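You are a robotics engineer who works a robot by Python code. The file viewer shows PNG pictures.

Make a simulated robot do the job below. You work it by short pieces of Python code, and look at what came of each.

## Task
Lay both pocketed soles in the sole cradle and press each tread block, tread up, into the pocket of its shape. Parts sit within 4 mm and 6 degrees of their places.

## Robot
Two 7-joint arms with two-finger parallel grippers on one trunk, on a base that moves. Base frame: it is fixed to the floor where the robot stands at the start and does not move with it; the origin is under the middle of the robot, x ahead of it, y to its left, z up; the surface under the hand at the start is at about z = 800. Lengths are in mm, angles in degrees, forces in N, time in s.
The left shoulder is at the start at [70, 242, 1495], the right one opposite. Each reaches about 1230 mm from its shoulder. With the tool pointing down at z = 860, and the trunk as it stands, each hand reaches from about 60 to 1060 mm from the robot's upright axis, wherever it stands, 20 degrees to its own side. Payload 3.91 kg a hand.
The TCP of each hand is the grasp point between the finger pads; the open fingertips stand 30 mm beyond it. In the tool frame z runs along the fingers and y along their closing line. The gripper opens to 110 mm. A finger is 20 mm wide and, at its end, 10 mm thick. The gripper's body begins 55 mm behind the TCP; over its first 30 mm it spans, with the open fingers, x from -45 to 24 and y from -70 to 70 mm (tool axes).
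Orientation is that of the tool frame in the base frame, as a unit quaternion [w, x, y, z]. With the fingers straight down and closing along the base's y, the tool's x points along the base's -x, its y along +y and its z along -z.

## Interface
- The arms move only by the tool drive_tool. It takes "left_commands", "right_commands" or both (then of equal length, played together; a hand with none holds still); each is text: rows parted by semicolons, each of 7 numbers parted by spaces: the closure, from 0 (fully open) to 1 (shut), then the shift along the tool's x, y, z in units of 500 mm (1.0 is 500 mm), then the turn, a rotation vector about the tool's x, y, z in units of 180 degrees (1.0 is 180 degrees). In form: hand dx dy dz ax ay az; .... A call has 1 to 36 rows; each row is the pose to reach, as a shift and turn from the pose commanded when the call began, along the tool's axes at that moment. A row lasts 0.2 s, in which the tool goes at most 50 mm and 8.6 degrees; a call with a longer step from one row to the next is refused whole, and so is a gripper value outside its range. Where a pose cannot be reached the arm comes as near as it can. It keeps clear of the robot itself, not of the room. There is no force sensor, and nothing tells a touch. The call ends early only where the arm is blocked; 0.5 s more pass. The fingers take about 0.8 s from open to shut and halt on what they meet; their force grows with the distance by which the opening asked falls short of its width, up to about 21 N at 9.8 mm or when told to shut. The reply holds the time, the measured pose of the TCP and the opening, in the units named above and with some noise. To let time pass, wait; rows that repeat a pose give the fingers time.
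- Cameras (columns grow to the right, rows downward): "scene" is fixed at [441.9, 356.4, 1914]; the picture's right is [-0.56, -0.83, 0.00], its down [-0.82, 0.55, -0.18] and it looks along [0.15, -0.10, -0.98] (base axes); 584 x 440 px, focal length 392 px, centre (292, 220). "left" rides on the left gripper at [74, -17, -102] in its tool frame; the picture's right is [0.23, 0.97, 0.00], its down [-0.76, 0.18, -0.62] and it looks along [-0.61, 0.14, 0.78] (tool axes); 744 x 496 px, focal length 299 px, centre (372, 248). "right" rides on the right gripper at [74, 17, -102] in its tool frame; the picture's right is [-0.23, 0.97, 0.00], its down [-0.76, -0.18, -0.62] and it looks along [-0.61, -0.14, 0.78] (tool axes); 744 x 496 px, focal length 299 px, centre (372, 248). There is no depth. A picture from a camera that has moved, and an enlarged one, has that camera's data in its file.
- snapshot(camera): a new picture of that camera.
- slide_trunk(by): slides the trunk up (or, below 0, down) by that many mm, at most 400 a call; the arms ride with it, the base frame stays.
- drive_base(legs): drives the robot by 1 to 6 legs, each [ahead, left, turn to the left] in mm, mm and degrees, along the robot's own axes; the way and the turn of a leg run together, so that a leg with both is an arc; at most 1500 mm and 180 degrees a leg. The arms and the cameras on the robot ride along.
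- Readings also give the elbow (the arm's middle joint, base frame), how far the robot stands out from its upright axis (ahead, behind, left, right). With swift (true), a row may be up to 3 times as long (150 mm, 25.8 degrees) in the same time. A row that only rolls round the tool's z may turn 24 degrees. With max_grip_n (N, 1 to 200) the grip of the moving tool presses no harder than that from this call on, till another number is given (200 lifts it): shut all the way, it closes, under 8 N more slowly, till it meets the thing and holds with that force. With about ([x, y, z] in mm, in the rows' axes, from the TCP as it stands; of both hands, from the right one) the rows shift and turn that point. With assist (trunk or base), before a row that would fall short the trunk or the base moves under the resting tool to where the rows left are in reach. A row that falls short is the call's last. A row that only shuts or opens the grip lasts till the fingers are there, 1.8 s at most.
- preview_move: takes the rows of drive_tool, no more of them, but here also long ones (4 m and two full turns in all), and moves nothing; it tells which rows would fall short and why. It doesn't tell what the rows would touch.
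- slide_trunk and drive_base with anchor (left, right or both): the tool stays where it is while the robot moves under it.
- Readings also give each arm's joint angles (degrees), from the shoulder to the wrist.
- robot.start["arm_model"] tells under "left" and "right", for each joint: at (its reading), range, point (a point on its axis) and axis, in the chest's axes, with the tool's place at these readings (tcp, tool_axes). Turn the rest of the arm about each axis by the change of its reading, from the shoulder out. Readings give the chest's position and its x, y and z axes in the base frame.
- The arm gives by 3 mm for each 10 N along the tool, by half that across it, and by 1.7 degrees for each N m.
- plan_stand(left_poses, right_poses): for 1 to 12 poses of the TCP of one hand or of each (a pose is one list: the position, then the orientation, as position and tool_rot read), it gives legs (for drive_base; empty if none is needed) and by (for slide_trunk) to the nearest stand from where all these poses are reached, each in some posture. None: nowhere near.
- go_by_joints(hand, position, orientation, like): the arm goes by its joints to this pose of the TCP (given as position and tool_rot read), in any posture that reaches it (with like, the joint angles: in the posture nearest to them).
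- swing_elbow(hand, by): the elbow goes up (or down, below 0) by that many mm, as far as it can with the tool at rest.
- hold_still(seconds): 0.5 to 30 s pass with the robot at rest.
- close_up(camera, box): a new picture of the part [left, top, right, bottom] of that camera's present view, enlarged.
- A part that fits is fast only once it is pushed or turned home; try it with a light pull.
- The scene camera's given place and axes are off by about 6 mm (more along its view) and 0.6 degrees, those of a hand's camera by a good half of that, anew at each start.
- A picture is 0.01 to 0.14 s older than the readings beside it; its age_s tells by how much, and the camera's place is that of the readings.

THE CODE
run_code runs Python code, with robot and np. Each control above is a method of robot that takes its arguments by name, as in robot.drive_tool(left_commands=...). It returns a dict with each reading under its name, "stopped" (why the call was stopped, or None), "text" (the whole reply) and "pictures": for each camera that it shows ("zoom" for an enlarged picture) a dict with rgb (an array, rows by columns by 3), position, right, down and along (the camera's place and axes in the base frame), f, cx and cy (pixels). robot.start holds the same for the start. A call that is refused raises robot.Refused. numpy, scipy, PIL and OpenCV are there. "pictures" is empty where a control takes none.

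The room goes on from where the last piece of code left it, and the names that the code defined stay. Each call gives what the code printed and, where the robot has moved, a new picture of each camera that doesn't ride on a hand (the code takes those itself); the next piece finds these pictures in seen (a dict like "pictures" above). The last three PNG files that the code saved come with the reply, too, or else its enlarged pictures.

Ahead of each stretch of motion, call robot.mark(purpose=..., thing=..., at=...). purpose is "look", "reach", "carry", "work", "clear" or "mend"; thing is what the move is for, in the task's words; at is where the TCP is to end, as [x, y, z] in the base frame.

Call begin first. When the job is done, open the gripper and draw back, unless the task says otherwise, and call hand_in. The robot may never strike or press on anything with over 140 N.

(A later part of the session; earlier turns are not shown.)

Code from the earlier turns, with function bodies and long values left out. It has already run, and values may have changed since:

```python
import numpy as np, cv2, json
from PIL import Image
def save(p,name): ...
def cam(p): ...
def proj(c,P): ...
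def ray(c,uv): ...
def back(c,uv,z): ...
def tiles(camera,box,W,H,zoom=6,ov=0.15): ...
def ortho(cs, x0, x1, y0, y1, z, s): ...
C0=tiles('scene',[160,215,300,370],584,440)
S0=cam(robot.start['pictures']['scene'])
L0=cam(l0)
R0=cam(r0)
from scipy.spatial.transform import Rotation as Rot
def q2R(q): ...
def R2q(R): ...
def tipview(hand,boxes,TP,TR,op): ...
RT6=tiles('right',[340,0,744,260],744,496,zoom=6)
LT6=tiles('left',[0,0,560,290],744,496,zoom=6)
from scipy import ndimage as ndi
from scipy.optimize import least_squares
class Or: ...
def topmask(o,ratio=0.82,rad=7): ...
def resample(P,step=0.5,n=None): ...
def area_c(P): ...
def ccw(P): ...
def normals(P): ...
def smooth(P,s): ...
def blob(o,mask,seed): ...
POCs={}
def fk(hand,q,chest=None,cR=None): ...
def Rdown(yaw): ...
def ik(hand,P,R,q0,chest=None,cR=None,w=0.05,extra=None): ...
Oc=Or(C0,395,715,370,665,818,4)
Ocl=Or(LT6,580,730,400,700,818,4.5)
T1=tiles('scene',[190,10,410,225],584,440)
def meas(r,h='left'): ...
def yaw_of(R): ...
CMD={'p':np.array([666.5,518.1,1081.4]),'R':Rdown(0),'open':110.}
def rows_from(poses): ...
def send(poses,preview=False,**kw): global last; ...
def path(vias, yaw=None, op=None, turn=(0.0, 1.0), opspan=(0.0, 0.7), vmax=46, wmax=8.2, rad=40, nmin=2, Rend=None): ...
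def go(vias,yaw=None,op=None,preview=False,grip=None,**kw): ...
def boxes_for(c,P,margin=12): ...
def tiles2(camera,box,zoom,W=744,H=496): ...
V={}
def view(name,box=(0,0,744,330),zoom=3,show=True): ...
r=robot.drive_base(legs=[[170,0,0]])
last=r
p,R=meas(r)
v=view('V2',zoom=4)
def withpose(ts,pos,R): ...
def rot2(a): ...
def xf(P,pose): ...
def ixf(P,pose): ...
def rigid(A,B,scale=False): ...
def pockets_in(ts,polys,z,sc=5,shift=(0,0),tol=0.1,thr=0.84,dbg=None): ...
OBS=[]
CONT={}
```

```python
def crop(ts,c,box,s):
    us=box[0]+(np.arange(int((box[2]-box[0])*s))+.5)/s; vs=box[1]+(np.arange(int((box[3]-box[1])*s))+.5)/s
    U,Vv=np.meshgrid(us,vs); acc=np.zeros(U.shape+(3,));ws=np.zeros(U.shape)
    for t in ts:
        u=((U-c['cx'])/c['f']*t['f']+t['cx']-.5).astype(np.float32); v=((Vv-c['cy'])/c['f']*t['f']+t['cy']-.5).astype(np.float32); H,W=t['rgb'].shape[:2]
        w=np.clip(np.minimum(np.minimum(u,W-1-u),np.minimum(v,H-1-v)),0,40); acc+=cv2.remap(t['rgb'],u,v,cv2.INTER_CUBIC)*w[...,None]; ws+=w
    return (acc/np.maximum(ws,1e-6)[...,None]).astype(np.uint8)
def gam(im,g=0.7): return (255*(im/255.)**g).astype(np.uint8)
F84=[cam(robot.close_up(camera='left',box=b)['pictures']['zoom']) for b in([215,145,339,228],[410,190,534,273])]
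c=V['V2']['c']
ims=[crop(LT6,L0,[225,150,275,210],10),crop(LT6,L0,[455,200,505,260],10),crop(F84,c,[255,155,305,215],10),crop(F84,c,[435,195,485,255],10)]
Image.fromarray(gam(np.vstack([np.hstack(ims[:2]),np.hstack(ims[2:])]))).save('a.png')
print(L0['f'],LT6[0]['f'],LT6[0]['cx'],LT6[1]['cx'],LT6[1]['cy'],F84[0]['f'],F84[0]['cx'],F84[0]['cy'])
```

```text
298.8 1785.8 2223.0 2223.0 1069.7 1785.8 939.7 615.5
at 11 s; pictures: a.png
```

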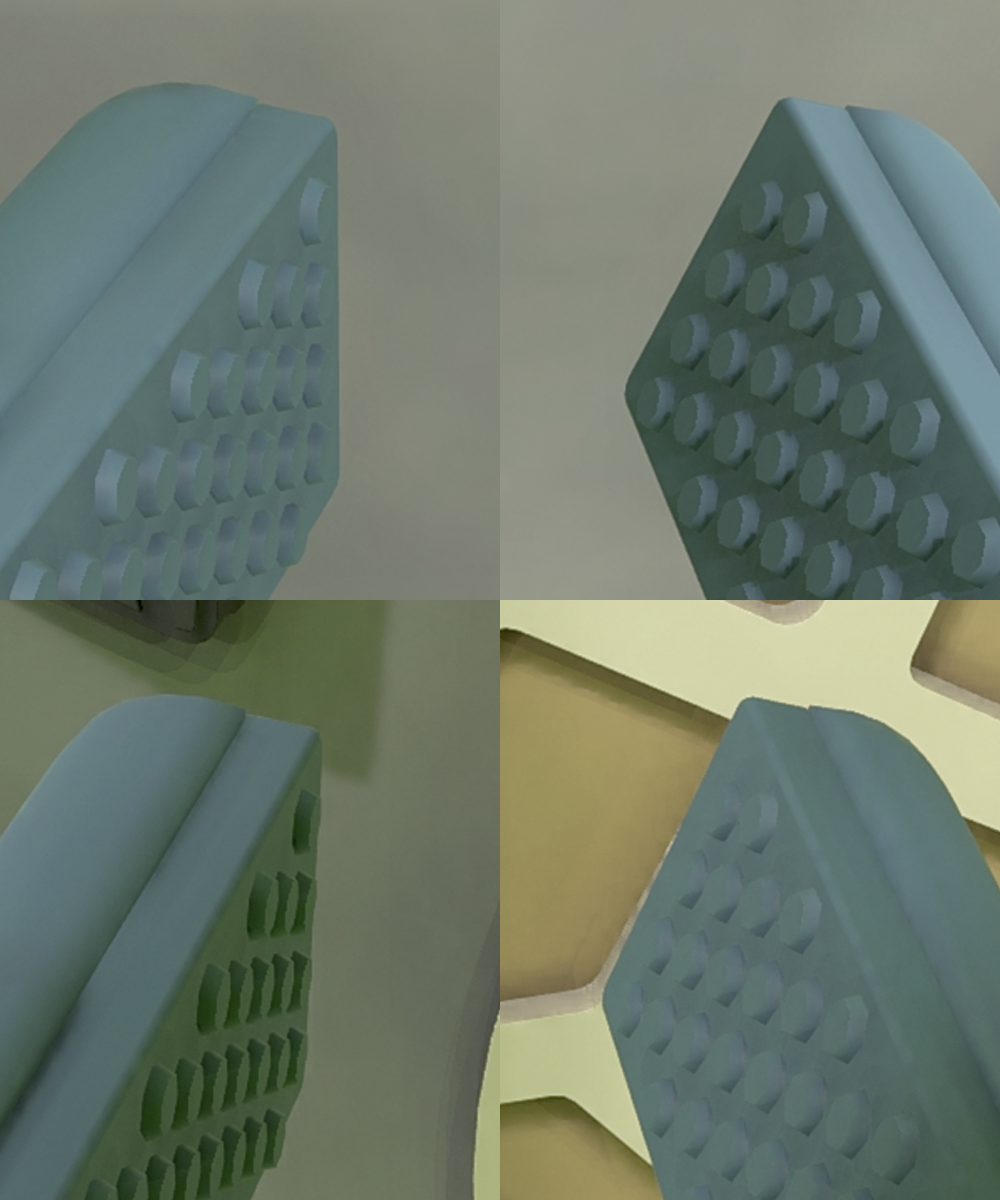

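```python
def orthon(M):
    u,s,vt=np.linalg.svd(M); return u@vt
M0=orthon(np.array([[0.2281,0.9736,0],[-0.7614,0.1785,-0.6232],[-0.6068,0.1419,0.7821]])); m0=np.array([74.,-17.3,-101.6])
TIPS=[(110.2,1,-1,(258.7,161.9)),(110.2,-1,-1,(259.0,198.0)),(110.2,1,1,(483.4,209.5)),(110.2,-1,1,(467.3,239.4)),
      (84.0,1,-1,(287.3,168.0)),(84.0,-1,-1,(285.3,203.8)),(84.0,1,1,(459.5,204.5)),(84.0,-1,1,(445.1,235.0))]
# free points: name -> level ; observations (view,name,pixel)
PTS={};POBS=[]
def addpt(name,level,view,o,px):
    xy=o.w(np.array(px)-.5); PTS.setdefault(name,(level,xy)); c=o.cs[0]; cb=dict(V[view]['c'],pos=c['pos'],R=c['R'])
    POBS.append((view,name,proj(cb,np.r_[xy,o.z])))
for nm,lv,a,b in [('ka','top',(108,412),(213,573)),('kb','top',(445,297),(600,439)),('cFR','top',(975,30),(1203,129)),('kc','top',(604,311),(781,452)),
                  ('fa','floor',(673,226),(858,355)),('fb','floor',(843,408),(1052,558)),('fc','floor',(850,222),(1058,351))]:
    addpt(nm,lv,'S',Oc,a); addpt(nm,lv,'L0',Ocl,b)
# sole template from A (frame: x heel->toe, y to the medial side for A); B is the mirror
cA=np.array([area_c(P)[1] for P in POCs['A']]); cB=np.array([area_c(P)[1] for P in POCs['B']])
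MIR={'A':np.array([1,1]),'B':np.array([1,-1])}
pB,_=rigid((cA-cA.mean(0))*[1,-1],cB)
poseA0=np.r_[cA.mean(0),-79.]; TC=ixf(cA,poseA0); poseB0,_=rigid(TC*[1,-1],cB); print(poseA0,poseB0,(xf(TC*[1,-1],poseB0)-cB).round(2).tolist())
def rv(v): return Rot.from_rotvec(np.radians(v)).as_matrix()
def toolpose(v):  # best guess from the readings
    R=orthon(v['c']['R']).T@M0; pc=v['c']['pos']-R@m0
    return 0.8*v['p']+0.2*pc,R
SP={'A':poseA0+[-3,10,0],'B':poseB0+[-3,10,0]}; SZ={'A':'sole','B':'sole'}
LV={'sole':818.,'top':822.,'floor':818.}
def BA(verbose=True):
    global CAL
    hv=[n for n in V if n not in('S','R0') and (any(o[0]==n for o in OBS) or any(o[0]==n for o in POBS))]
    x0={'m':np.zeros(6),'S':np.zeros(6),'R0':np.zeros(6),'fin':np.array([0.5,9.8,30.]),'TC':TC.ravel().copy()}
    for n in hv: x0['v'+n]=np.zeros(6)
    for k in SP: x0['p'+k]=SP[k].copy()
    for k in LV: x0['z'+k]=np.array([LV[k]])
    for k in PTS: x0['q'+k]=PTS[k][1].copy()
    keys=list(x0); idx=np.cumsum([0]+[len(x0[k]) for k in keys]); TP={n:toolpose(V[n]) for n in hv}
    def un(x): return {k:x[idx[i]:idx[i+1]] for i,k in enumerate(keys)}
    def cams(d):
        M=rv(d['m'][3:])@M0; m=m0+d['m'][:3]; C={}
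        for n in('S','R0'):
            c=V[n]['c']; C[n]=dict(c,pos=c['pos']+d[n][:3],R=rv(d[n][3:])@orthon(c['R']))
        for n in hv:
            p,R=TP[n]; p=p+d['v'+n][:3]; R=rv(d['v'+n][3:])@R; C[n]=dict(V[n]['c'],pos=p+R@m,R=M@R.T)
        return C,M,m
    def f(x,parts=False):
        d=un(x); C,M,m=cams(d); T=d['TC'].reshape(9,2); o={}
        o['prior']=np.concatenate([d['m']/[3,3,3,.35,.35,.35],d['S']/[6,6,9,.6,.6,.6],d['R0']/[3,3,3,.35,.35,.35],(d['fin']-[.5,9.8,30])/[.5,.4,.3],(T.mean(0))*10,[((T[:,0]*TC[:,1]-T[:,1]*TC[:,0]).sum())*.01]]+[d['v'+n]/[.45,.45,.45,.04,.04,.04] for n in hv])
        o['pock']=np.concatenate([(proj(C[n],np.r_[xf(T[i]*MIR[k[0]],d['p'+k]),d['z'+SZ[k]]])-uv)/(0.05 if n=='S' else 0.15) for n,k,i,uv in OBS])
        o['pts']=np.concatenate([(proj(C[n],np.r_[d['q'+k],d['z'+PTS[k][0]]])-uv)/(0.15 if n=='S' else 0.4) for n,k,uv in POBS])
        ct=dict(L0,pos=m,R=M); fn=d['fin']
        o['tips']=np.concatenate([(proj(ct,[sx*fn[1],sy*(op/2+fn[0]),fn[2]])-uv)/0.35 for op,sx,sy,uv in TIPS])
        return o if parts else np.concatenate(list(o.values()))
    s=least_squares(f,np.concatenate([x0[k] for k in keys]),loss='soft_l1',f_scale=2); d=un(s.x); C,M,m=cams(d)
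    sd=un(np.sqrt(np.diag(np.linalg.pinv(s.jac.T@s.jac))))
    if verbose:
        print({k:round(float(np.sqrt((v**2).mean())),2) for k,v in f(s.x,True).items()})
        for k in keys:
            if k[0]!='q' and k!='TC': print(k,d[k].round(2),'+-',sd[k].round(2))
    CAL=dict(d=d,C=C,M=M,m=m); return CAL
_=BA()
Image.fromarray(np.zeros((8,8,3),np.uint8)).save('a.png')
```

```text
[930.22861169  47.93815641 -79.        ] [823.17896965  -0.95237807 -79.15973673] [[0.07, -0.06], [0.02, -0.16], [0.0, 0.03], [0.06, -0.01], [0.05, -0.09], [-0.11, 0.05], [0.03, 0.01], [-0.1, 0.17], [-0.02, 0.06]]
{'prior': 0.47, 'pock': 0.2, 'pts': 0.24, 'tips': 0.39}
m [ 1.09  0.22 -0.55  0.05  0.26  0.01] +- [0.47 0.23 0.81 0.06 0.06 0.05]
S [-7.77  0.68  9.6   0.28  0.35  0.26] +- [2.17 2.5  1.5  0.11 0.12 0.06]
R0 [ 1.98  2.64 -3.67 -0.28  0.05  0.01] +- [0.94 0.96 1.08 0.15 0.1  0.08]
fin [ 0.98  9.77 29.98] +- [0.29 0.09 0.3 ]
vL0 [-0.01 -0.08  0.   -0.    0.   -0.01] +- [0.41 0.43 0.41 0.04 0.04 0.03]
vV1 [-0.09  0.12  0.11 -0.01  0.    0.01] +- [0.34 0.34 0.38 0.04 0.04 0.03]
vV2 [ 0.09 -0.1  -0.07  0.   -0.    0.  ] +- [0.37 0.34 0.32 0.04 0.04 0.03]
pA [924.88  58.03 -78.83] +- [0.68 0.68 0.14]
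pB [817.57   8.4  -78.96] +- [0.52 0.68 0.14]
zsole [820.4] +- [1.17]
ztop [824.05] +- [2.21]
zfloor [819.4] +- [2.41]
at 11 s; pictures: a.png
```

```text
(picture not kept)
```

```python
from scipy.spatial import cKDTree
def vt(name):
    c=CAL['C'][name]; return withpose(V[name]['t'],c['pos'],c['R'])
def sample(ts,P,ch=None):
    acc=np.zeros(P.shape[:-1]+(3,));ws=np.zeros(P.shape[:-1])
    for c in ts:
        uv=proj(c,P).astype(np.float32); H,W=c['rgb'].shape[:2]; u=uv[...,0]-.5; v=uv[...,1]-.5
        w=np.clip(np.minimum(np.minimum(u,W-1-u),np.minimum(v,H-1-v)),0,40)
        if w.max()<=0: continue
        acc+=cv2.remap(c['rgb'].astype(np.float32),u,v,cv2.INTER_LINEAR)*w[...,None]; ws+=w
    out=acc/np.maximum(ws,1e-6)[...,None]; out[ws<=0]=np.nan; return out
def edges(ts,P,N,z,rng=2.5,feat=lambda x:np.log(x[...,1]+5),sign=-1,sg=0.25,step=0.1,along=0.8):
    # offset along N of the strongest edge of the given sign (feature falls along N for -1)
    t=np.arange(-rng-1,rng+1.001,step); T=np.stack([-N[:,1],N[:,0]],-1); prof=0
    for a in(-along,0,along):
        XY=(P+T*a)[:,None,:]+N[:,None,:]*t[None,:,None]; prof=prof+feat(sample(ts,np.dstack([XY,np.full(XY.shape[:2],z)])))/3
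    g=ndi.gaussian_filter1d(prof,sg/step,axis=1,order=1)/step; g=np.abs(g) if sign==0 else g*sign
    bad=np.isnan(g).any(1); g=np.nan_to_num(g); g[:,np.abs(t)>rng]=0; k=np.clip(g.argmax(1),1,len(t)-2); ii=np.arange(len(P))
    a,b,c=g[ii,k-1],g[ii,k],g[ii,k+1]; den=a-2*b+c; dd=np.where(den<-1e-9,0.5*(a-c)/np.where(den==0,1,den),0)
    return t[k]+np.clip(dd,-1,1)*step, np.where(bad,0,b)
def solemodel(k,pose=None):
    pose=CAL['d']['p'+k] if pose is None else pose
    return [ccw(xf(P*MIR[k[0]],pose)) for P in POCK],ccw(xf(OUT*MIR[k[0]],pose))
zs=CAL['d']['zsole'][0]
# pockets in the sole frame
POCK=[]
for i in range(9):
    L=[]
    for (n,k),g in CONT.items():
        if i in g: L.append((n,ccw(ixf(back(CAL['C'][n],g[i],zs)[:,:2],CAL['d']['p'+k])*MIR[k])))
    ref=[Q for n,Q in L if n!='S'][0]; ref=smooth(resample(ref,0.5),1); N=normals(ref); offs=[]
    for n,Q in L:
        Q=resample(Q,0.1); j=cKDTree(Q).query(ref)[1]; offs.append(((Q[j]-ref)*N).sum(1))
    POCK.append(ref+N*smooth(np.median([o for o,(n,Q) in zip(offs,L) if n!='S'],0),1)[:,None]); print(i,round(area_c(POCK[-1])[0]),[(n,round(o.mean(),2),round(o.std(),2)) for o,(n,Q) in zip(offs,L)])
# outline: closing of the pockets grown by 4 mm, then refined on occluding edges
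def rast(polys,s=8,lo=(-160,-80),size=(320,160)):
    m=np.zeros((size[1]*s,size[0]*s),np.uint8)
    for P in polys: cv2.fillPoly(m,[np.round(((P-lo)*s-.5)*16).astype(np.int32)],1,cv2.LINE_8,4)
    return m
def unrast(m,s=8,lo=(-160,-80)):
    cs,_=cv2.findContours(m.astype(np.uint8),cv2.RETR_EXTERNAL,cv2.CHAIN_APPROX_NONE); return ccw(resample(smooth((max(cs,key=len)[:,0,:]+.5)/s+lo,4),0.5))
m=rast(POCK); d=ndi.distance_transform_edt(1-m)/8<=34; m2=ndi.distance_transform_edt(d)/8>30
OUT=smooth(resample(unrast(m2),1.0),3)
for it in range(2):
    N=normals(OUT); offs=[]
    for n,k in [('S','A'),('S','B'),('V2','B'),('R0','A'),('R0','B'),('L0','A'),('V1','A'),('V1','B')]:
        po=CAL['d']['p'+k]; P=xf(OUT*MIR[k],po); Nn=(N*MIR[k])@rot2(po[2]).T; o,g=edges(vt(n),P,Nn,zs,rng=2.0)
        away=((P-CAL['C'][n]['pos'][:2])*Nn).sum(1)>10; offs.append(np.where(away&(g>0.35),o,np.nan))
    import warnings; warnings.simplefilter('ignore'); o=np.nanmedian(offs,0); ok=~np.isnan(o); o=np.interp(np.arange(len(o)),np.where(ok)[0],o[ok],period=len(o))
    OUT=smooth(OUT+N*smooth(ndi.median_filter(o,7,mode='wrap'),1.5)[:,None],1); print('outline',ok.mean(),o.mean(),o.std())
print(OUT.min(0),OUT.max(0),area_c(OUT))
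for x in range(-45,20,5):
    s=OUT[np.abs(OUT[:,0]-x)<0.6]; print(x,s[:,1].min().round(1),s[:,1].max().round(1),np.ptp(s[:,1]).round(1))
o=Or(vt('V1'),760,1000,-140,210,zs,4); im=o.im.copy()
for k in 'AB':
    pk,ou=solemodel(k)
    for P in pk+[ou]: o.draw(im,P,(255,0,0))
    c=CAL['C']['V1']; o.draw(im,back(c,proj(c,np.c_[ou,np.full(len(ou),zs-16)]),zs)[:,:2],(0,0,255))
Image.fromarray(im).save('a.png')
```

```text
0 884 [('S', np.float64(0.04), np.float64(0.07)), ('S', np.float64(-0.09), np.float64(0.13)), ('L0', np.float64(0.01), np.float64(0.02)), ('L0', np.float64(-0.18), np.float64(0.19)), ('R0', np.float64(0.05), np.float64(0.08)), ('V1', np.float64(0.02), np.float64(0.14))]
1 897 [('S', np.float64(0.03), np.float64(0.08)), ('S', np.float64(-0.06), np.float64(0.11)), ('L0', np.float64(0.01), np.float64(0.02)), ('R0', np.float64(-0.03), np.float64(0.08)), ('V1', np.float64(-0.11), np.float64(0.08)), ('V1', np.float64(-0.14), np.float64(0.09)), ('V2', np.float64(-0.06), np.float64(0.09))]
2 1056 [('S', np.float64(0.05), np.float64(0.07)), ('S', np.float64(0.04), np.float64(0.09)), ('L0', np.float64(0.01), np.float64(0.02)), ('R0', np.float64(0.03), np.float64(0.06)), ('R0', np.float64(0.01), np.float64(0.06)), ('V1', np.float64(-0.03), np.float64(0.07))]
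3 1110 [('S', np.float64(0.03), np.float64(0.07)), ('S', np.float64(-0.05), np.float64(0.09)), ('L0', np.float64(0.01), np.float64(0.02)), ('R0', np.float64(0.01), np.float64(0.07)), ('V1', np.float64(-0.02), np.float64(0.06)), ('V1', np.float64(-0.08), np.float64(0.12)), ('V2', np.float64(-0.08), np.float64(0.06)), ('V2', np.float64(0.01), np.float64(0.16))]
4 1136 [('S', np.float64(0.04), np.float64(0.06)), ('S', np.float64(-0.02), np.float64(0.06)), ('R0', np.float64(0.01), np.float64(0.02)), ('V1', np.float64(-0.02), np.float64(0.07)), ('V2', np.float64(-0.02), np.float64(0.08)), ('V2', np.float64(-0.02), np.float64(0.07))]
5 1093 [('S', np.float64(-0.06), np.float64(0.09)), ('R0', np.float64(0.01), np.float64(0.02)), ('R0', np.float64(-0.07), np.float64(0.07)), ('V1', np.float64(-0.07), np.float64(0.09)), ('V2', np.float64(-0.06), np.float64(0.08)), ('V2', np.float64(-0.09), np.float64(0.1))]
6 1654 [('S', np.float64(0.04), np.float64(0.06)), ('S', np.float64(0.02), np.float64(0.06)), ('R0', np.float64(0.0), np.float64(0.01)), ('V1', np.float64(-0.02), np.float64(0.06)), ('V2', np.float64(0.0), np.float64(0.08))]
7 1176 [('S', np.float64(0.15), np.float64(0.09)), ('S', np.float64(0.04), np.float64(0.06)), ('R0', np.float64(0.01), np.float64(0.02)), ('V1', np.float64(0.01), np.float64(0.09)), ('V2', np.float64(-0.0), np.float64(0.05))]
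8 679 [('S', np.float64(0.04), np.float64(0.08)), ('S', np.float64(0.01), np.float64(0.09)), ('R0', np.float64(0.01), np.float64(0.01)), ('R0', np.float64(-0.05), np.float64(0.07)), ('V1', np.float64(-0.06), np.float64(0.08)), ('V2', np.float64(-0.05), np.float64(0.07))]
outline 0.9932318104906938 0.6567439745743174 0.45481237508491257
outline 1.0 0.01910801368774983 0.08059539196039779
[-130.83319809  -43.29103034] [123.83044061  45.93119833] (np.float64(16766.04936086229), array([2.95994768, 0.56585513]))
-45 -29.3 28.3 57.6
-40 -29.6 27.7 57.3
-35 -30.0 27.0 57.0
-30 -30.6 26.6 57.1
-25 -31.2 26.3 57.5
-20 -32.0 26.3 58.3
-15 -32.9 26.7 59.6
-10 -34.0 27.4 61.3
-5 -35.4 28.6 63.9
0 -36.6 30.1 66.6
5 -37.7 32.3 70.1
10 -38.9 34.4 73.3
15 -40.0 36.8 76.8
at 11 s; pictures: a.png
```

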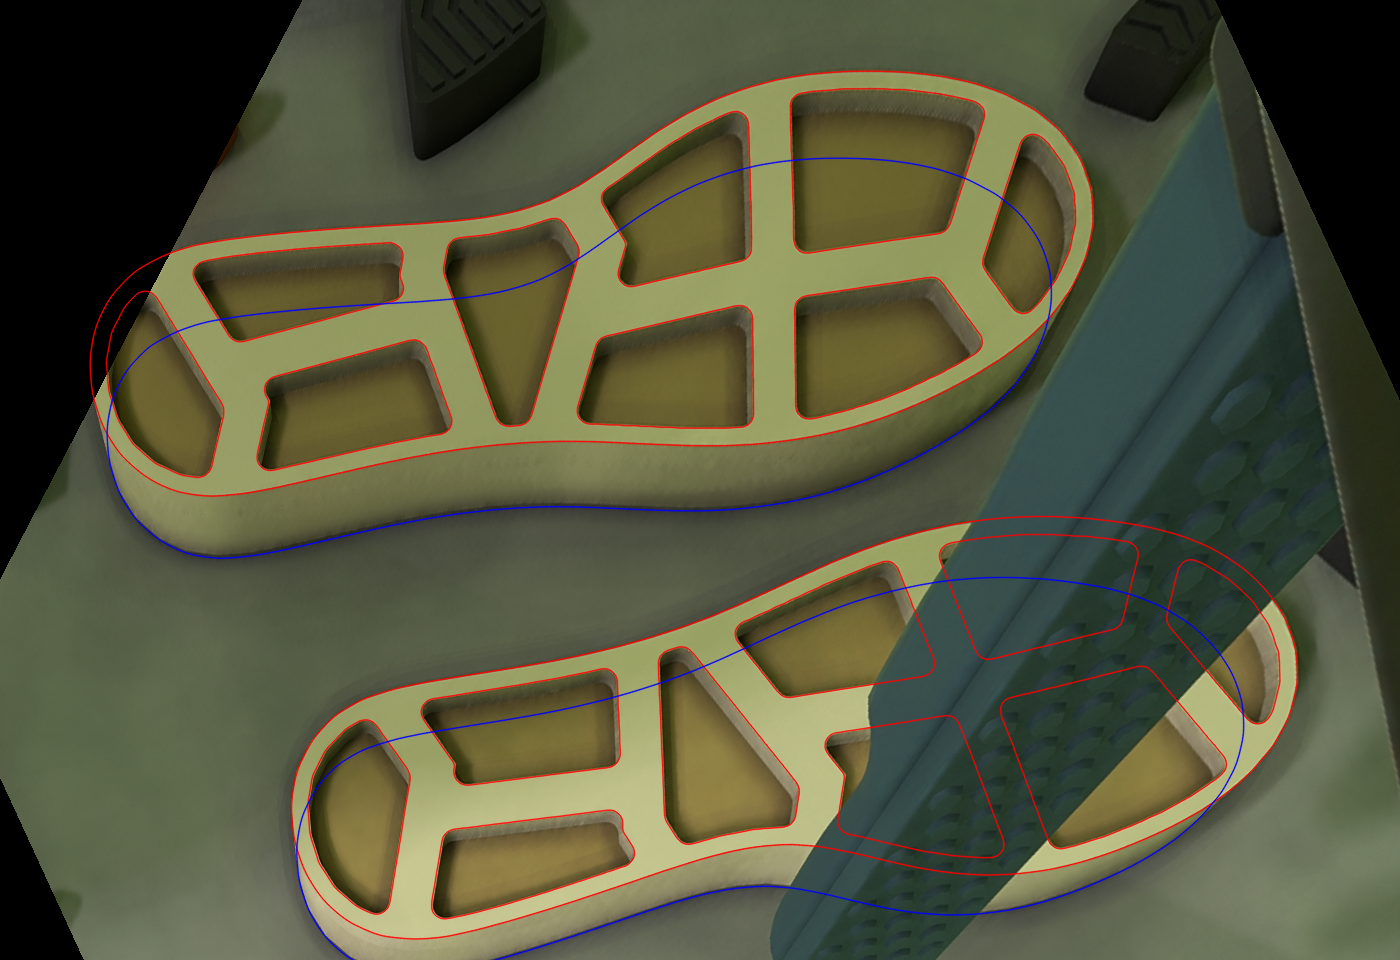

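```python
GS=np.array([-32,-1.9]); GA=-5.4
def solegrasp(k):
    po=CAL['d']['p'+k]; return xf(GS*MIR[k],po), po[2]+GA*MIR[k][1]
g,yw=solegrasp('B'); print(g,yw)
tgt=[g[0],g[1],841.5]
robot.mark(purpose='reach',thing='near pocketed sole',at=[float(x) for x in tgt])
r=go([[g[0],g[1],880],tgt],yaw=yw,op=76,turn=(0,0.6))
v=view('V3',zoom=3)
```

```text
[813.31121652  40.17498861] -73.56183928869069
t 12.6 rows 4 stopped None | pos [813.5  38.8 841.6] err [ 0.2 -1.4  0.1] yaw -73.42 roterr [ 0.09 -0.07  0.14] open 76.1 | q [34.8, 26.7, -67.7, 95.0, 41.6, -86.6, -13.7] elbow [536.8, 453.5, 1093.5]
at 13 s; pictures: scene, v.png
```

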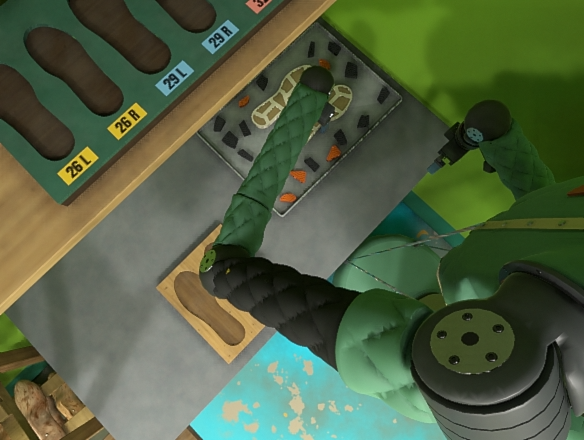

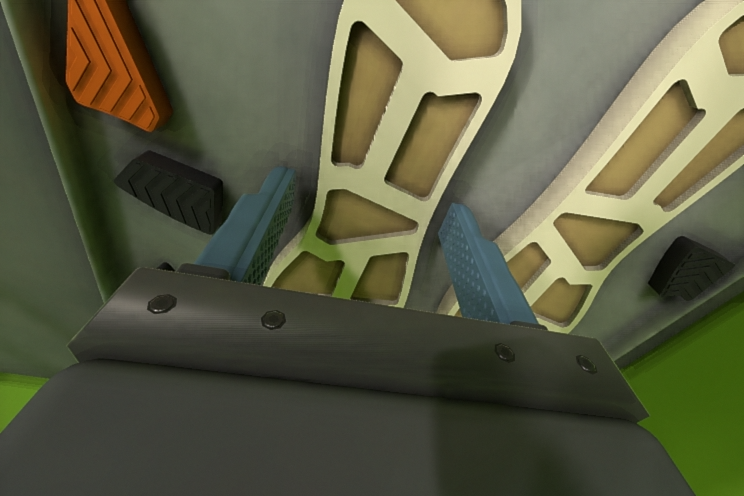

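```python
def camof(name):
    if name in CAL['C']: return CAL['C'][name]
    p,R=toolpose(V[name]); return dict(V[name]['c'],pos=p+R@CAL['m'],R=CAL['M']@R.T)
def vt(name):
    c=camof(name); return withpose(V[name]['t'],c['pos'],c['R'])
def addsole(name,k,pose=None,z=None,dbg=None,thr=0.84):
    z=CAL['d']['z'+SZ[k]][0] if z is None else z
    got=pockets_in(vt(name),solemodel(k,pose)[0],z,tol=0.06,dbg=dbg,thr=thr); c=camof(name); pk=solemodel(k,pose)[0]
    OBS[:]=[o for o in OBS if not(o[0]==name and o[1]==k)]
    for i,Q in got.items(): OBS.append((name,k,i,proj(c,np.r_[area_c(Q)[1],z])))
    print(name,k,{i:(area_c(Q)[1]-area_c(pk[i])[1]).round(1).tolist() for i,Q in got.items()})
addsole('V3','A',dbg='a.png');addsole('V3','B',dbg='b.png')
_=BA()
```

```text
V3 A {2: [-0.6, -0.3]}
V3 B {1: [0.7, 0.2], 2: [0.3, 0.0]}
{'prior': 0.53, 'pock': 0.25, 'pts': 0.25, 'tips': 0.42}
m [ 0.86  0.24 -0.22  0.04  0.25  0.01] +- [0.46 0.22 0.79 0.06 0.06 0.05]
S [-7.43  0.98 10.52  0.3   0.33  0.27] +- [2.04 2.47 1.43 0.1  0.12 0.06]
R0 [ 2.28  1.88 -4.36 -0.25  0.03  0.  ] +- [0.9  0.87 1.03 0.14 0.09 0.07]
fin [ 0.85  9.75 29.98] +- [0.29 0.09 0.3 ]
vL0 [-0.03  0.11 -0.02  0.01  0.   -0.01] +- [0.41 0.43 0.4  0.04 0.04 0.03]
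vV1 [-0.03  0.   -0.15 -0.01  0.01  0.01] +- [0.31 0.3  0.36 0.04 0.04 0.03]
vV2 [ 0.44 -0.2  -0.33 -0.   -0.    0.  ] +- [0.33 0.28 0.31 0.04 0.04 0.03]
vV3 [-0.38  0.04  0.67  0.01 -0.01 -0.01] +- [0.32 0.29 0.37 0.04 0.04 0.03]
pA [925.59  57.66 -78.83] +- [0.58 0.59 0.14]
pB [818.11   7.91 -78.96] +- [0.46 0.59 0.14]
zsole [819.28] +- [1.07]
ztop [823.17] +- [2.18]
zfloor [818.64] +- [2.39]
at 13 s; pictures: a.png, b.png
```

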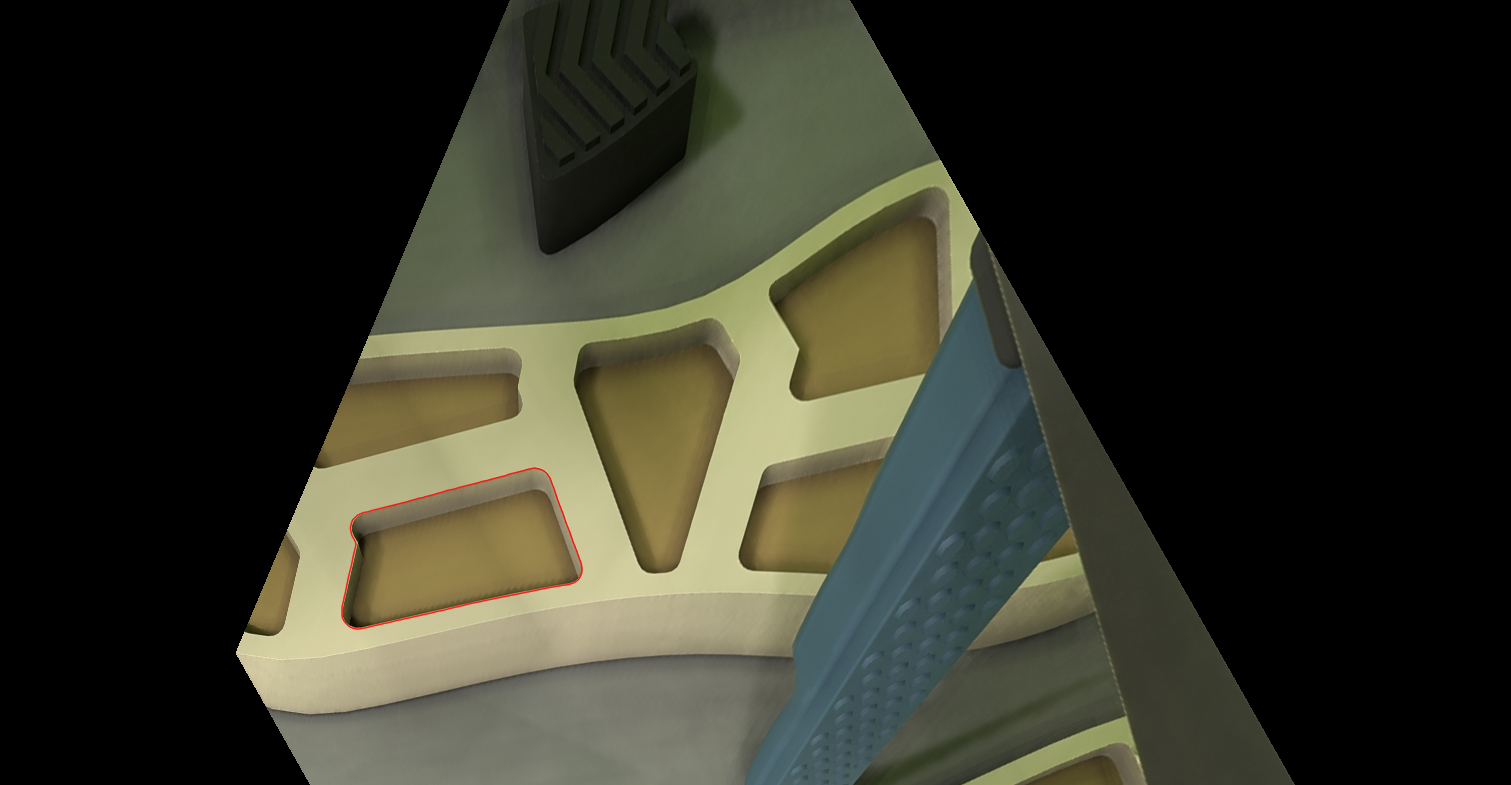

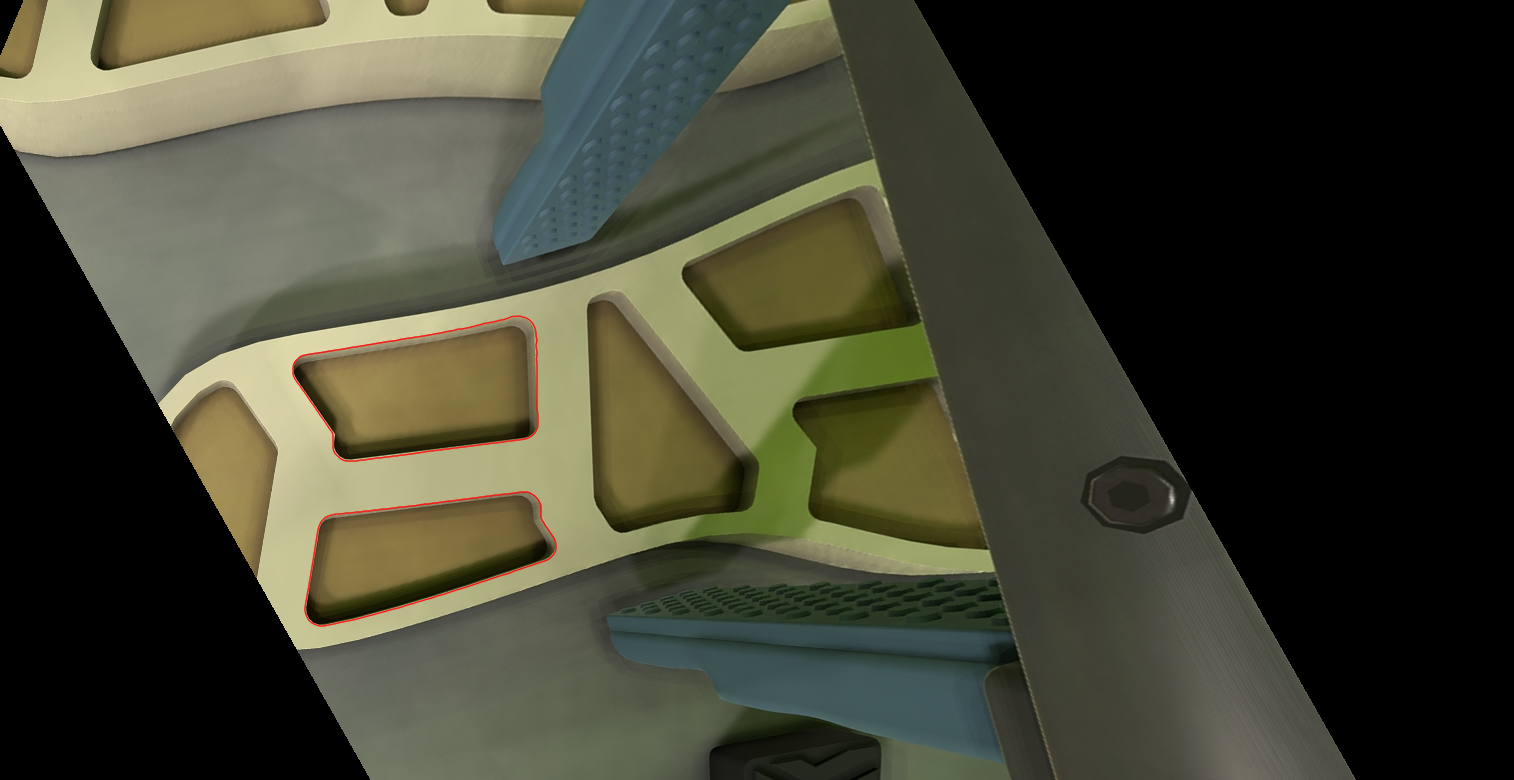

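```python
def sdist_fn(P):
    Q=resample(P,0.1); N=normals(Q); tr=cKDTree(Q)
    def f(X):
        j=tr.query(X)[1]; return ((X-Q[j])*N[j]).sum(-1)
    return f
def fit_recess(ts,k,pose,z,off=1.0,rngs=(5,2.5,1.5),mask=None):
    P0=ccw(OUT*MIR[k]); N0=normals(P0); x=np.r_[pose,off]
    for rg in rngs:
        P=xf(P0+N0*x[3],x[:3]); N=N0@rot2(x[2]).T
        o,g=edges(ts,P,N,z,rng=rg,sign=1,feat=lambda a:np.log(a[...,1]+5)); ok=g>0.15
        if mask is not None: ok&=mask(P,N)
        E=P+N*o[:,None]
        s=least_squares(lambda y:(((E-xf(P0+N0*y[3],y[:3]))*N).sum(1))[ok],x,loss='cauchy',f_scale=0.3); x=s.x
    return x,ok.sum(),np.median(np.abs(s.fun)),E[ok]
cS=CAL['C']['S']; C0c=withpose(C0,cS['pos'],cS['R']); zt=CAL['d']['ztop'][0]
o=Or(C0c,395,715,380,675,zt,4); im=o.im.copy(); REC={}
for k,px in(('B',(365,735)),('A',(835,635))):
    xy=back(cS,proj(S0,np.r_[Oc.w(px),818]),zt)[:2]
    x,n,e,E=fit_recess(C0c,k,np.r_[xy,12.],zt,rngs=(10,6,3,1.5,1.5)); print(k,x.round(2),n,e); REC[k]=x
    P0=ccw(OUT*MIR[k]); o.draw(im,xf(P0+normals(P0)*x[3],x[:3]),(255,0,0))
Image.fromarray(im).save('a.png')
def grip(op=0,n=None):
    return send([(CMD['p'].copy(),CMD['R'].copy(),op)],**({'max_grip_n':n} if n else {}))
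r=grip(0)
```

```text
B [521.69 584.58  11.84   0.94] 591 0.050024454652771694
A [547.45 464.51  12.45   0.94] 591 0.05382409336833915
t 13.7 rows 1 stopped None | pos [813.4  38.6 842.3] err [ 0.1 -1.6  0.8] yaw -73.33 roterr [ 0.09 -0.07  0.23] open 57.1 | q [34.8, 26.7, -67.6, 95.0, 41.7, -86.6, -13.7] elbow [536.8, 453.5, 1093.5]
at 14 s; pictures: scene, a.png
```

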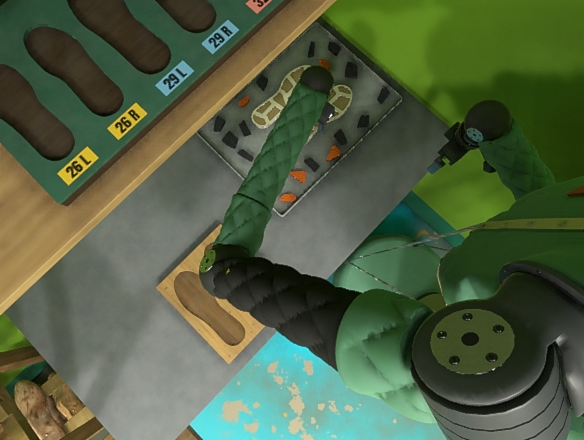

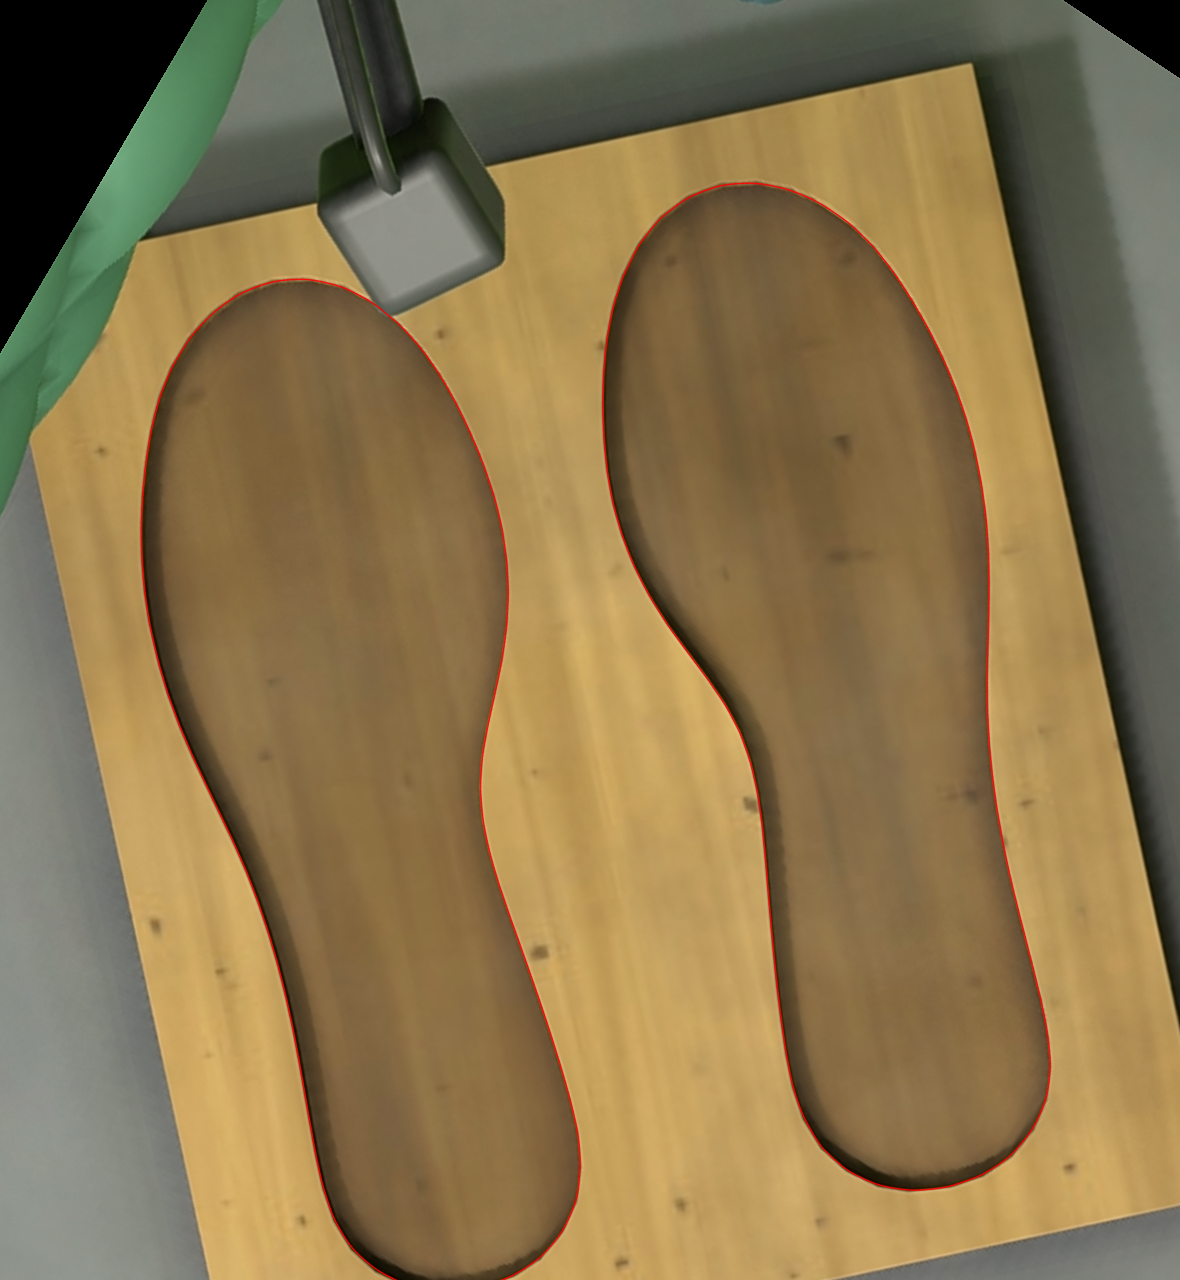

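```python
p,R=meas(last)
g=xf(GS*MIR['B'],REC['B']); yw=REC['B'][2]+5.4
tgt=[g[0],g[1],888.]
robot.mark(purpose='carry',thing='pocketed sole to the sole cradle',at=[float(g[0]),float(g[1]),857.])
c=CMD['p']
r=go([[c[0],c[1],915],[g[0],g[1],925],tgt],yaw=yw,turn=(0.08,0.92))
v=view('V4',zoom=4)
```

```text
t 17.6 rows 17 stopped None | pos [488.8 582.3 885.2] err [-1.2  2.4 -2.8] yaw 17.25 roterr [0.   0.   0.01] open 56.8 | q [-14.0, 91.3, -46.0, 119.5, 50.4, -40.1, 65.4] elbow [262.8, 785.1, 1476.9]
at 18 s; pictures: scene, v.png
```

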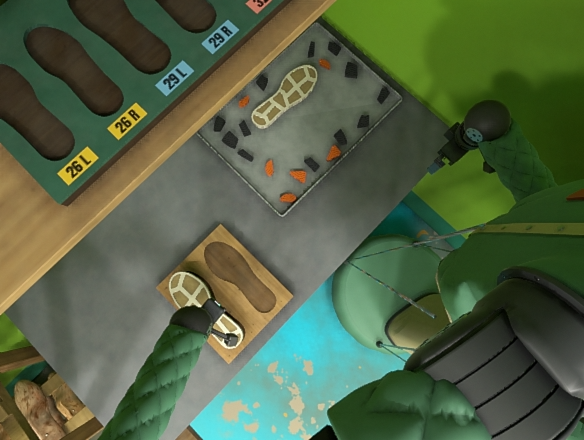

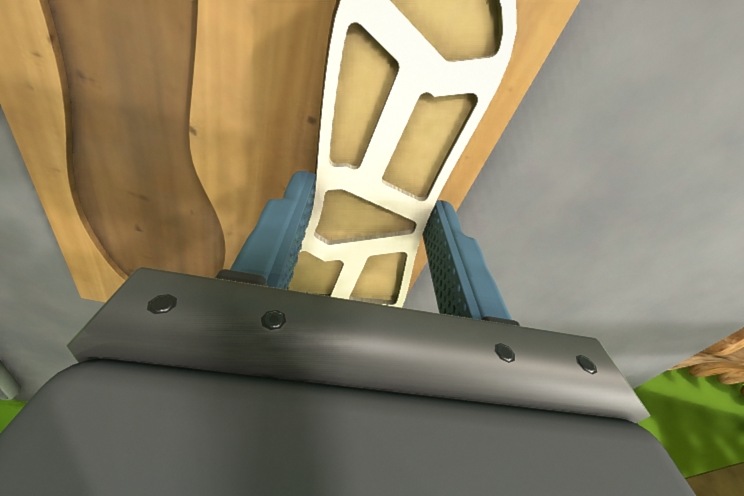

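```python
def T4(R=np.eye(3),p=(0,0,0)):
    T=np.eye(4);T[:3,:3]=R;T[:3,3]=p;return T
def Tpose(pose,z): return T4(Rot.from_euler('z',pose[2],degrees=True).as_matrix(),(pose[0],pose[1],z))
def poseof(T): return np.array([T[0,3],T[1,3],np.degrees(np.arctan2(T[1,0],T[0,0]))])
def tilt_of(T): return np.degrees([-np.arcsin(T[2,0]),np.arcsin(T[2,1])])
def ap(T,P): return np.asarray(P)@T[:3,:3].T+T[:3,3]
def Ttool(name):
    c=camof(name); R=c['R'].T@CAL['M']; return T4(R,c['pos']-R@CAL['m'])
BODY=np.array([(0,434),(62,362),(78,360),(66,345),(135,264),(600,332),(652,414),(644,426),(700,496),(0,496)],float)
def hull(uv): return cv2.convexHull(np.asarray(uv,np.float32))[:,0,:]
def gripmask(op,grow=2):
    m=np.zeros((496*2,744*2),np.uint8); ct=dict(L0,pos=CAL['m'],R=CAL['M']); cv2.fillPoly(m,[(BODY*2).astype(np.int32)],1)
    for sy in(-1,1):
        for (z0,z1,t0,t1,hw) in((30,8,0,10.5,10),(10,-45,0,17,11),(-38,-56,0,22,14)):
            P=np.array([[sx*hw,sy*(op/2+t),z] for sx in(-1,1) for t in(t0,t1) for z in(z0,z1)])
            cv2.fillPoly(m,[(hull(proj(ct,P))*2).astype(np.int32)],1)
    return cv2.dilate(m,np.ones((2*grow+1,2*grow+1),np.uint8))
def addmask(m,c,P3s,grow=3):
    m2=np.zeros_like(m)
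    for P in P3s: cv2.fillPoly(m2,[(proj(c,P)*2).astype(np.int32)],1)
    return m|cv2.dilate(m2,np.ones((2*grow+1,2*grow+1),np.uint8))
def prism(P2,z0,z1,T=np.eye(4),step=3):
    P=P2[::step]; a=ap(T,np.c_[P,np.full(len(P),z0)]); b=ap(T,np.c_[P,np.full(len(P),z1)])
    return [a,b]+[np.array([a[i],a[(i+1)%len(P)],b[(i+1)%len(P)],b[i]]) for i in range(len(P))]
def edges3(ts,P,N,Tn,rng,sign,feat,sg=0.2,step=0.1,along=0.6):
    t=np.arange(-rng-0.8,rng+0.801,step); prof=0
    for a in(-along,0,along): prof=prof+feat(sample(ts,(P+Tn*a)[:,None,:]+N[:,None,:]*t[None,:,None]))/3
    if prof.ndim==2:
        g=ndi.gaussian_filter1d(prof,sg/step,axis=1,order=1)/step; g=np.where(sign[:,None]==0,np.abs(g),g*sign[:,None])
    else:
        g=np.linalg.norm(ndi.gaussian_filter1d(prof,sg/step,axis=1,order=1)/step,axis=-1)
    bad=np.isnan(g).any(1); g=np.nan_to_num(g); g[:,np.abs(t)>rng]=0
    k=np.clip((g*np.exp(-0.5*(t/rng)**2*0.7)).argmax(1),1,len(t)-2); ii=np.arange(len(P))
    a,b,c=g[ii,k-1],g[ii,k],g[ii,k+1]; den=a-2*b+c; dd=np.where(den<-1e-9,0.5*(a-c)/np.where(den==0,1,den),0)
    return t[k]+np.clip(dd,-1,1)*step, np.where(bad,0,b)
FG=lambda a:np.log(a[...,1]+5)
def fit3(ts,c,model,T0,sig,mask=None,rngs=(3,1.5,0.8),feat=FG,gmin=0.15,fs=0.15,sg=0.2):
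    # model(T,c) -> P,N,Tn,sign in the object frame; sig: prior sd of (x,y,z,rx,ry,rz) in the object frame
    x=np.zeros(6); sig=np.array(sig,float)
    mk=lambda x:T0@T4(rv(x[3:]),x[:3])
    for rg in rngs:
        T=mk(x); Pm,Nm,Tm,sgn=model(T,c); P=ap(T,Pm);N=Nm@T[:3,:3].T;Tn=Tm@T[:3,:3].T
        uv=proj(c,P); H,W=c['rgb'].shape[:2]; ok=(uv[:,0]>2)&(uv[:,0]<W-2)&(uv[:,1]>2)&(uv[:,1]<H-2)
        if mask is not None: ok&=mask[np.clip((uv[:,1]*2).astype(int),0,2*H-1),np.clip((uv[:,0]*2).astype(int),0,2*W-1)]==0
        Pm,Tm,P,N,Tn,sgn=Pm[ok],Tm[ok],P[ok],N[ok],Tn[ok],sgn[ok]
        o,g=edges3(ts,P,N,Tn,rg,sgn,feat,sg=sg); ok=g>gmin; E=(P+N*o[:,None])[ok]; Pm,Tm=Pm[ok],Tm[ok]
        d=E-c['pos']; d/=np.linalg.norm(d,axis=1)[:,None]
        def f(x):
            T=mk(x); n=np.cross(d,Tm@T[:3,:3].T); n/=np.linalg.norm(n,axis=1)[:,None]
            return ((ap(T,Pm)-c['pos'])*n).sum(1)
        for it in range(6):
            r=f(x); s=max(fs,rg/4) ; w=1/np.sqrt(1+(r/s)**2)/s/3
            x=least_squares(lambda y:np.r_[f(y)*w,y/sig],x).x
    r=f(x); return mk(x),dict(n=len(r),inl=int((np.abs(r)<0.25).sum()),med=round(float(np.median(np.abs(r))),3),E=E,r=r)
def ring(P,z=0,step=2):
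    N=normals(P)[::step];P=P[::step]; return np.c_[P,np.full(len(P),z)],np.c_[N,np.zeros(len(N))],np.c_[-N[:,1],N[:,0],np.zeros(len(N))]
def sole_edges(k,skip=()):
    pk=[ring(ccw(P*MIR[k])) for i,P in enumerate(POCK) if i not in skip]; ou=ring(ccw(OUT*MIR[k]),step=1)
    def model(T,c):
        cc=ap(np.linalg.inv(T),c['pos']); L=[]
        for P,N,Tn in pk:
            dv=P-cc; s=(dv*N).sum(1)/np.abs(dv[:,2]); ok=(s<0.02)|(s>0.25)
            L.append((P[ok],N[ok],Tn[ok],np.ones(ok.sum())))
        P,N,Tn=ou; ok=((P-cc)*N).sum(1)>0; L.append((P[ok],N[ok],Tn[ok],-np.ones(ok.sum())))
        return [np.concatenate([l[j] for l in L]) for j in range(4)]
    return model
def showfit(ts,c,box,s,items,name='a.png',g=1.0):
    im=np.ascontiguousarray(gam(crop(ts,c,box,s),g))
    for P,col,kind in items:
        uv=(proj(c,P)-box[:2])*s-.5
        if kind=='l': cv2.polylines(im,[np.round(uv*16).astype(np.int32)],True,col,1,cv2.LINE_AA,4)
        else:
            for u in uv: cv2.circle(im,(int(round(u[0])),int(round(u[1]))),1,col,-1)
    if name: Image.fromarray(im).save(name)
    return im
def z3(P,z=0): return np.c_[P,np.full(len(P),z)]
# cradle frame = recess A's pose
CRP=REC['A'].copy()[:3]; RECc={k:np.r_[ixf(REC[k][:2],CRP),REC[k][2]-CRP[2]] for k in 'AB'}
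RECO={k:xf(ccw(OUT*MIR[k])+normals(ccw(OUT*MIR[k]))*0.94,RECc[k]) for k in 'AB'}
def cradle_model(ks):
    def model(T,c):
        L=[ring(RECO[k],step=1) for k in ks]; P,N,Tn=[np.concatenate([l[j] for l in L]) for j in range(3)]
        dv=P-ap(np.linalg.inv(T),c['pos']); s=(dv*N).sum(1)/np.abs(dv[:,2]); ok=s<0.0
        return P[ok],N[ok],Tn[ok],np.ones(ok.sum())
    return model
c=camof('V4'); ts=vt('V4'); Tt=Ttool('V4')
TinH=np.linalg.inv(Ttool('V3'))@Tpose(CAL['d']['pB'],CAL['d']['zsole'][0])
gm=gripmask(V['V4']['open'])
Ts,info=fit3(ts,c,sole_edges('B'),Tt@TinH,[3,3,2,2,2,2],gm,rngs=(3,1.5,0.8,0.5)); print('sole',poseof(Ts),Ts[2,3],tilt_of(Ts),{k:info[k] for k in('n','inl','med')})
m2=addmask(gm,c,prism(OUT*MIR['B'],0,-16,Ts))
Tc,inf2=fit3(ts,c,cradle_model('AB'),Tpose(CRP,zt),[3,3,3,.05,.05,.3],m2,rngs=(4,2,1,0.6)); print('cradle',poseof(Tc),Tc[2,3],CRP,zt,{k:inf2[k] for k in('n','inl','med')})
_=showfit(ts,c,np.array([0,0,640,330]),2.4,[(ap(Ts,z3(P*MIR['B'])),(255,0,0),'l') for P in POCK+[OUT]]+[(ap(Tc,z3(RECO[k])),(0,0,255),'l') for k in 'AB']+[(inf2['E'],(0,255,0),'p')])
```

```text
sole [521.09185632 587.56333789  11.95882104] 861.1340719492182 [-0.07540005 -1.1357458 ] {'n': 632, 'inl': 537, 'med': 0.066}
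cradle [548.27248195 463.95955023  12.36301166] 823.9746275402014 [547.45148475 464.5101231   12.45461928] 823.1679456158528 {'n': 143, 'inl': 143, 'med': 0.011}
at 18 s; pictures: a.png
```

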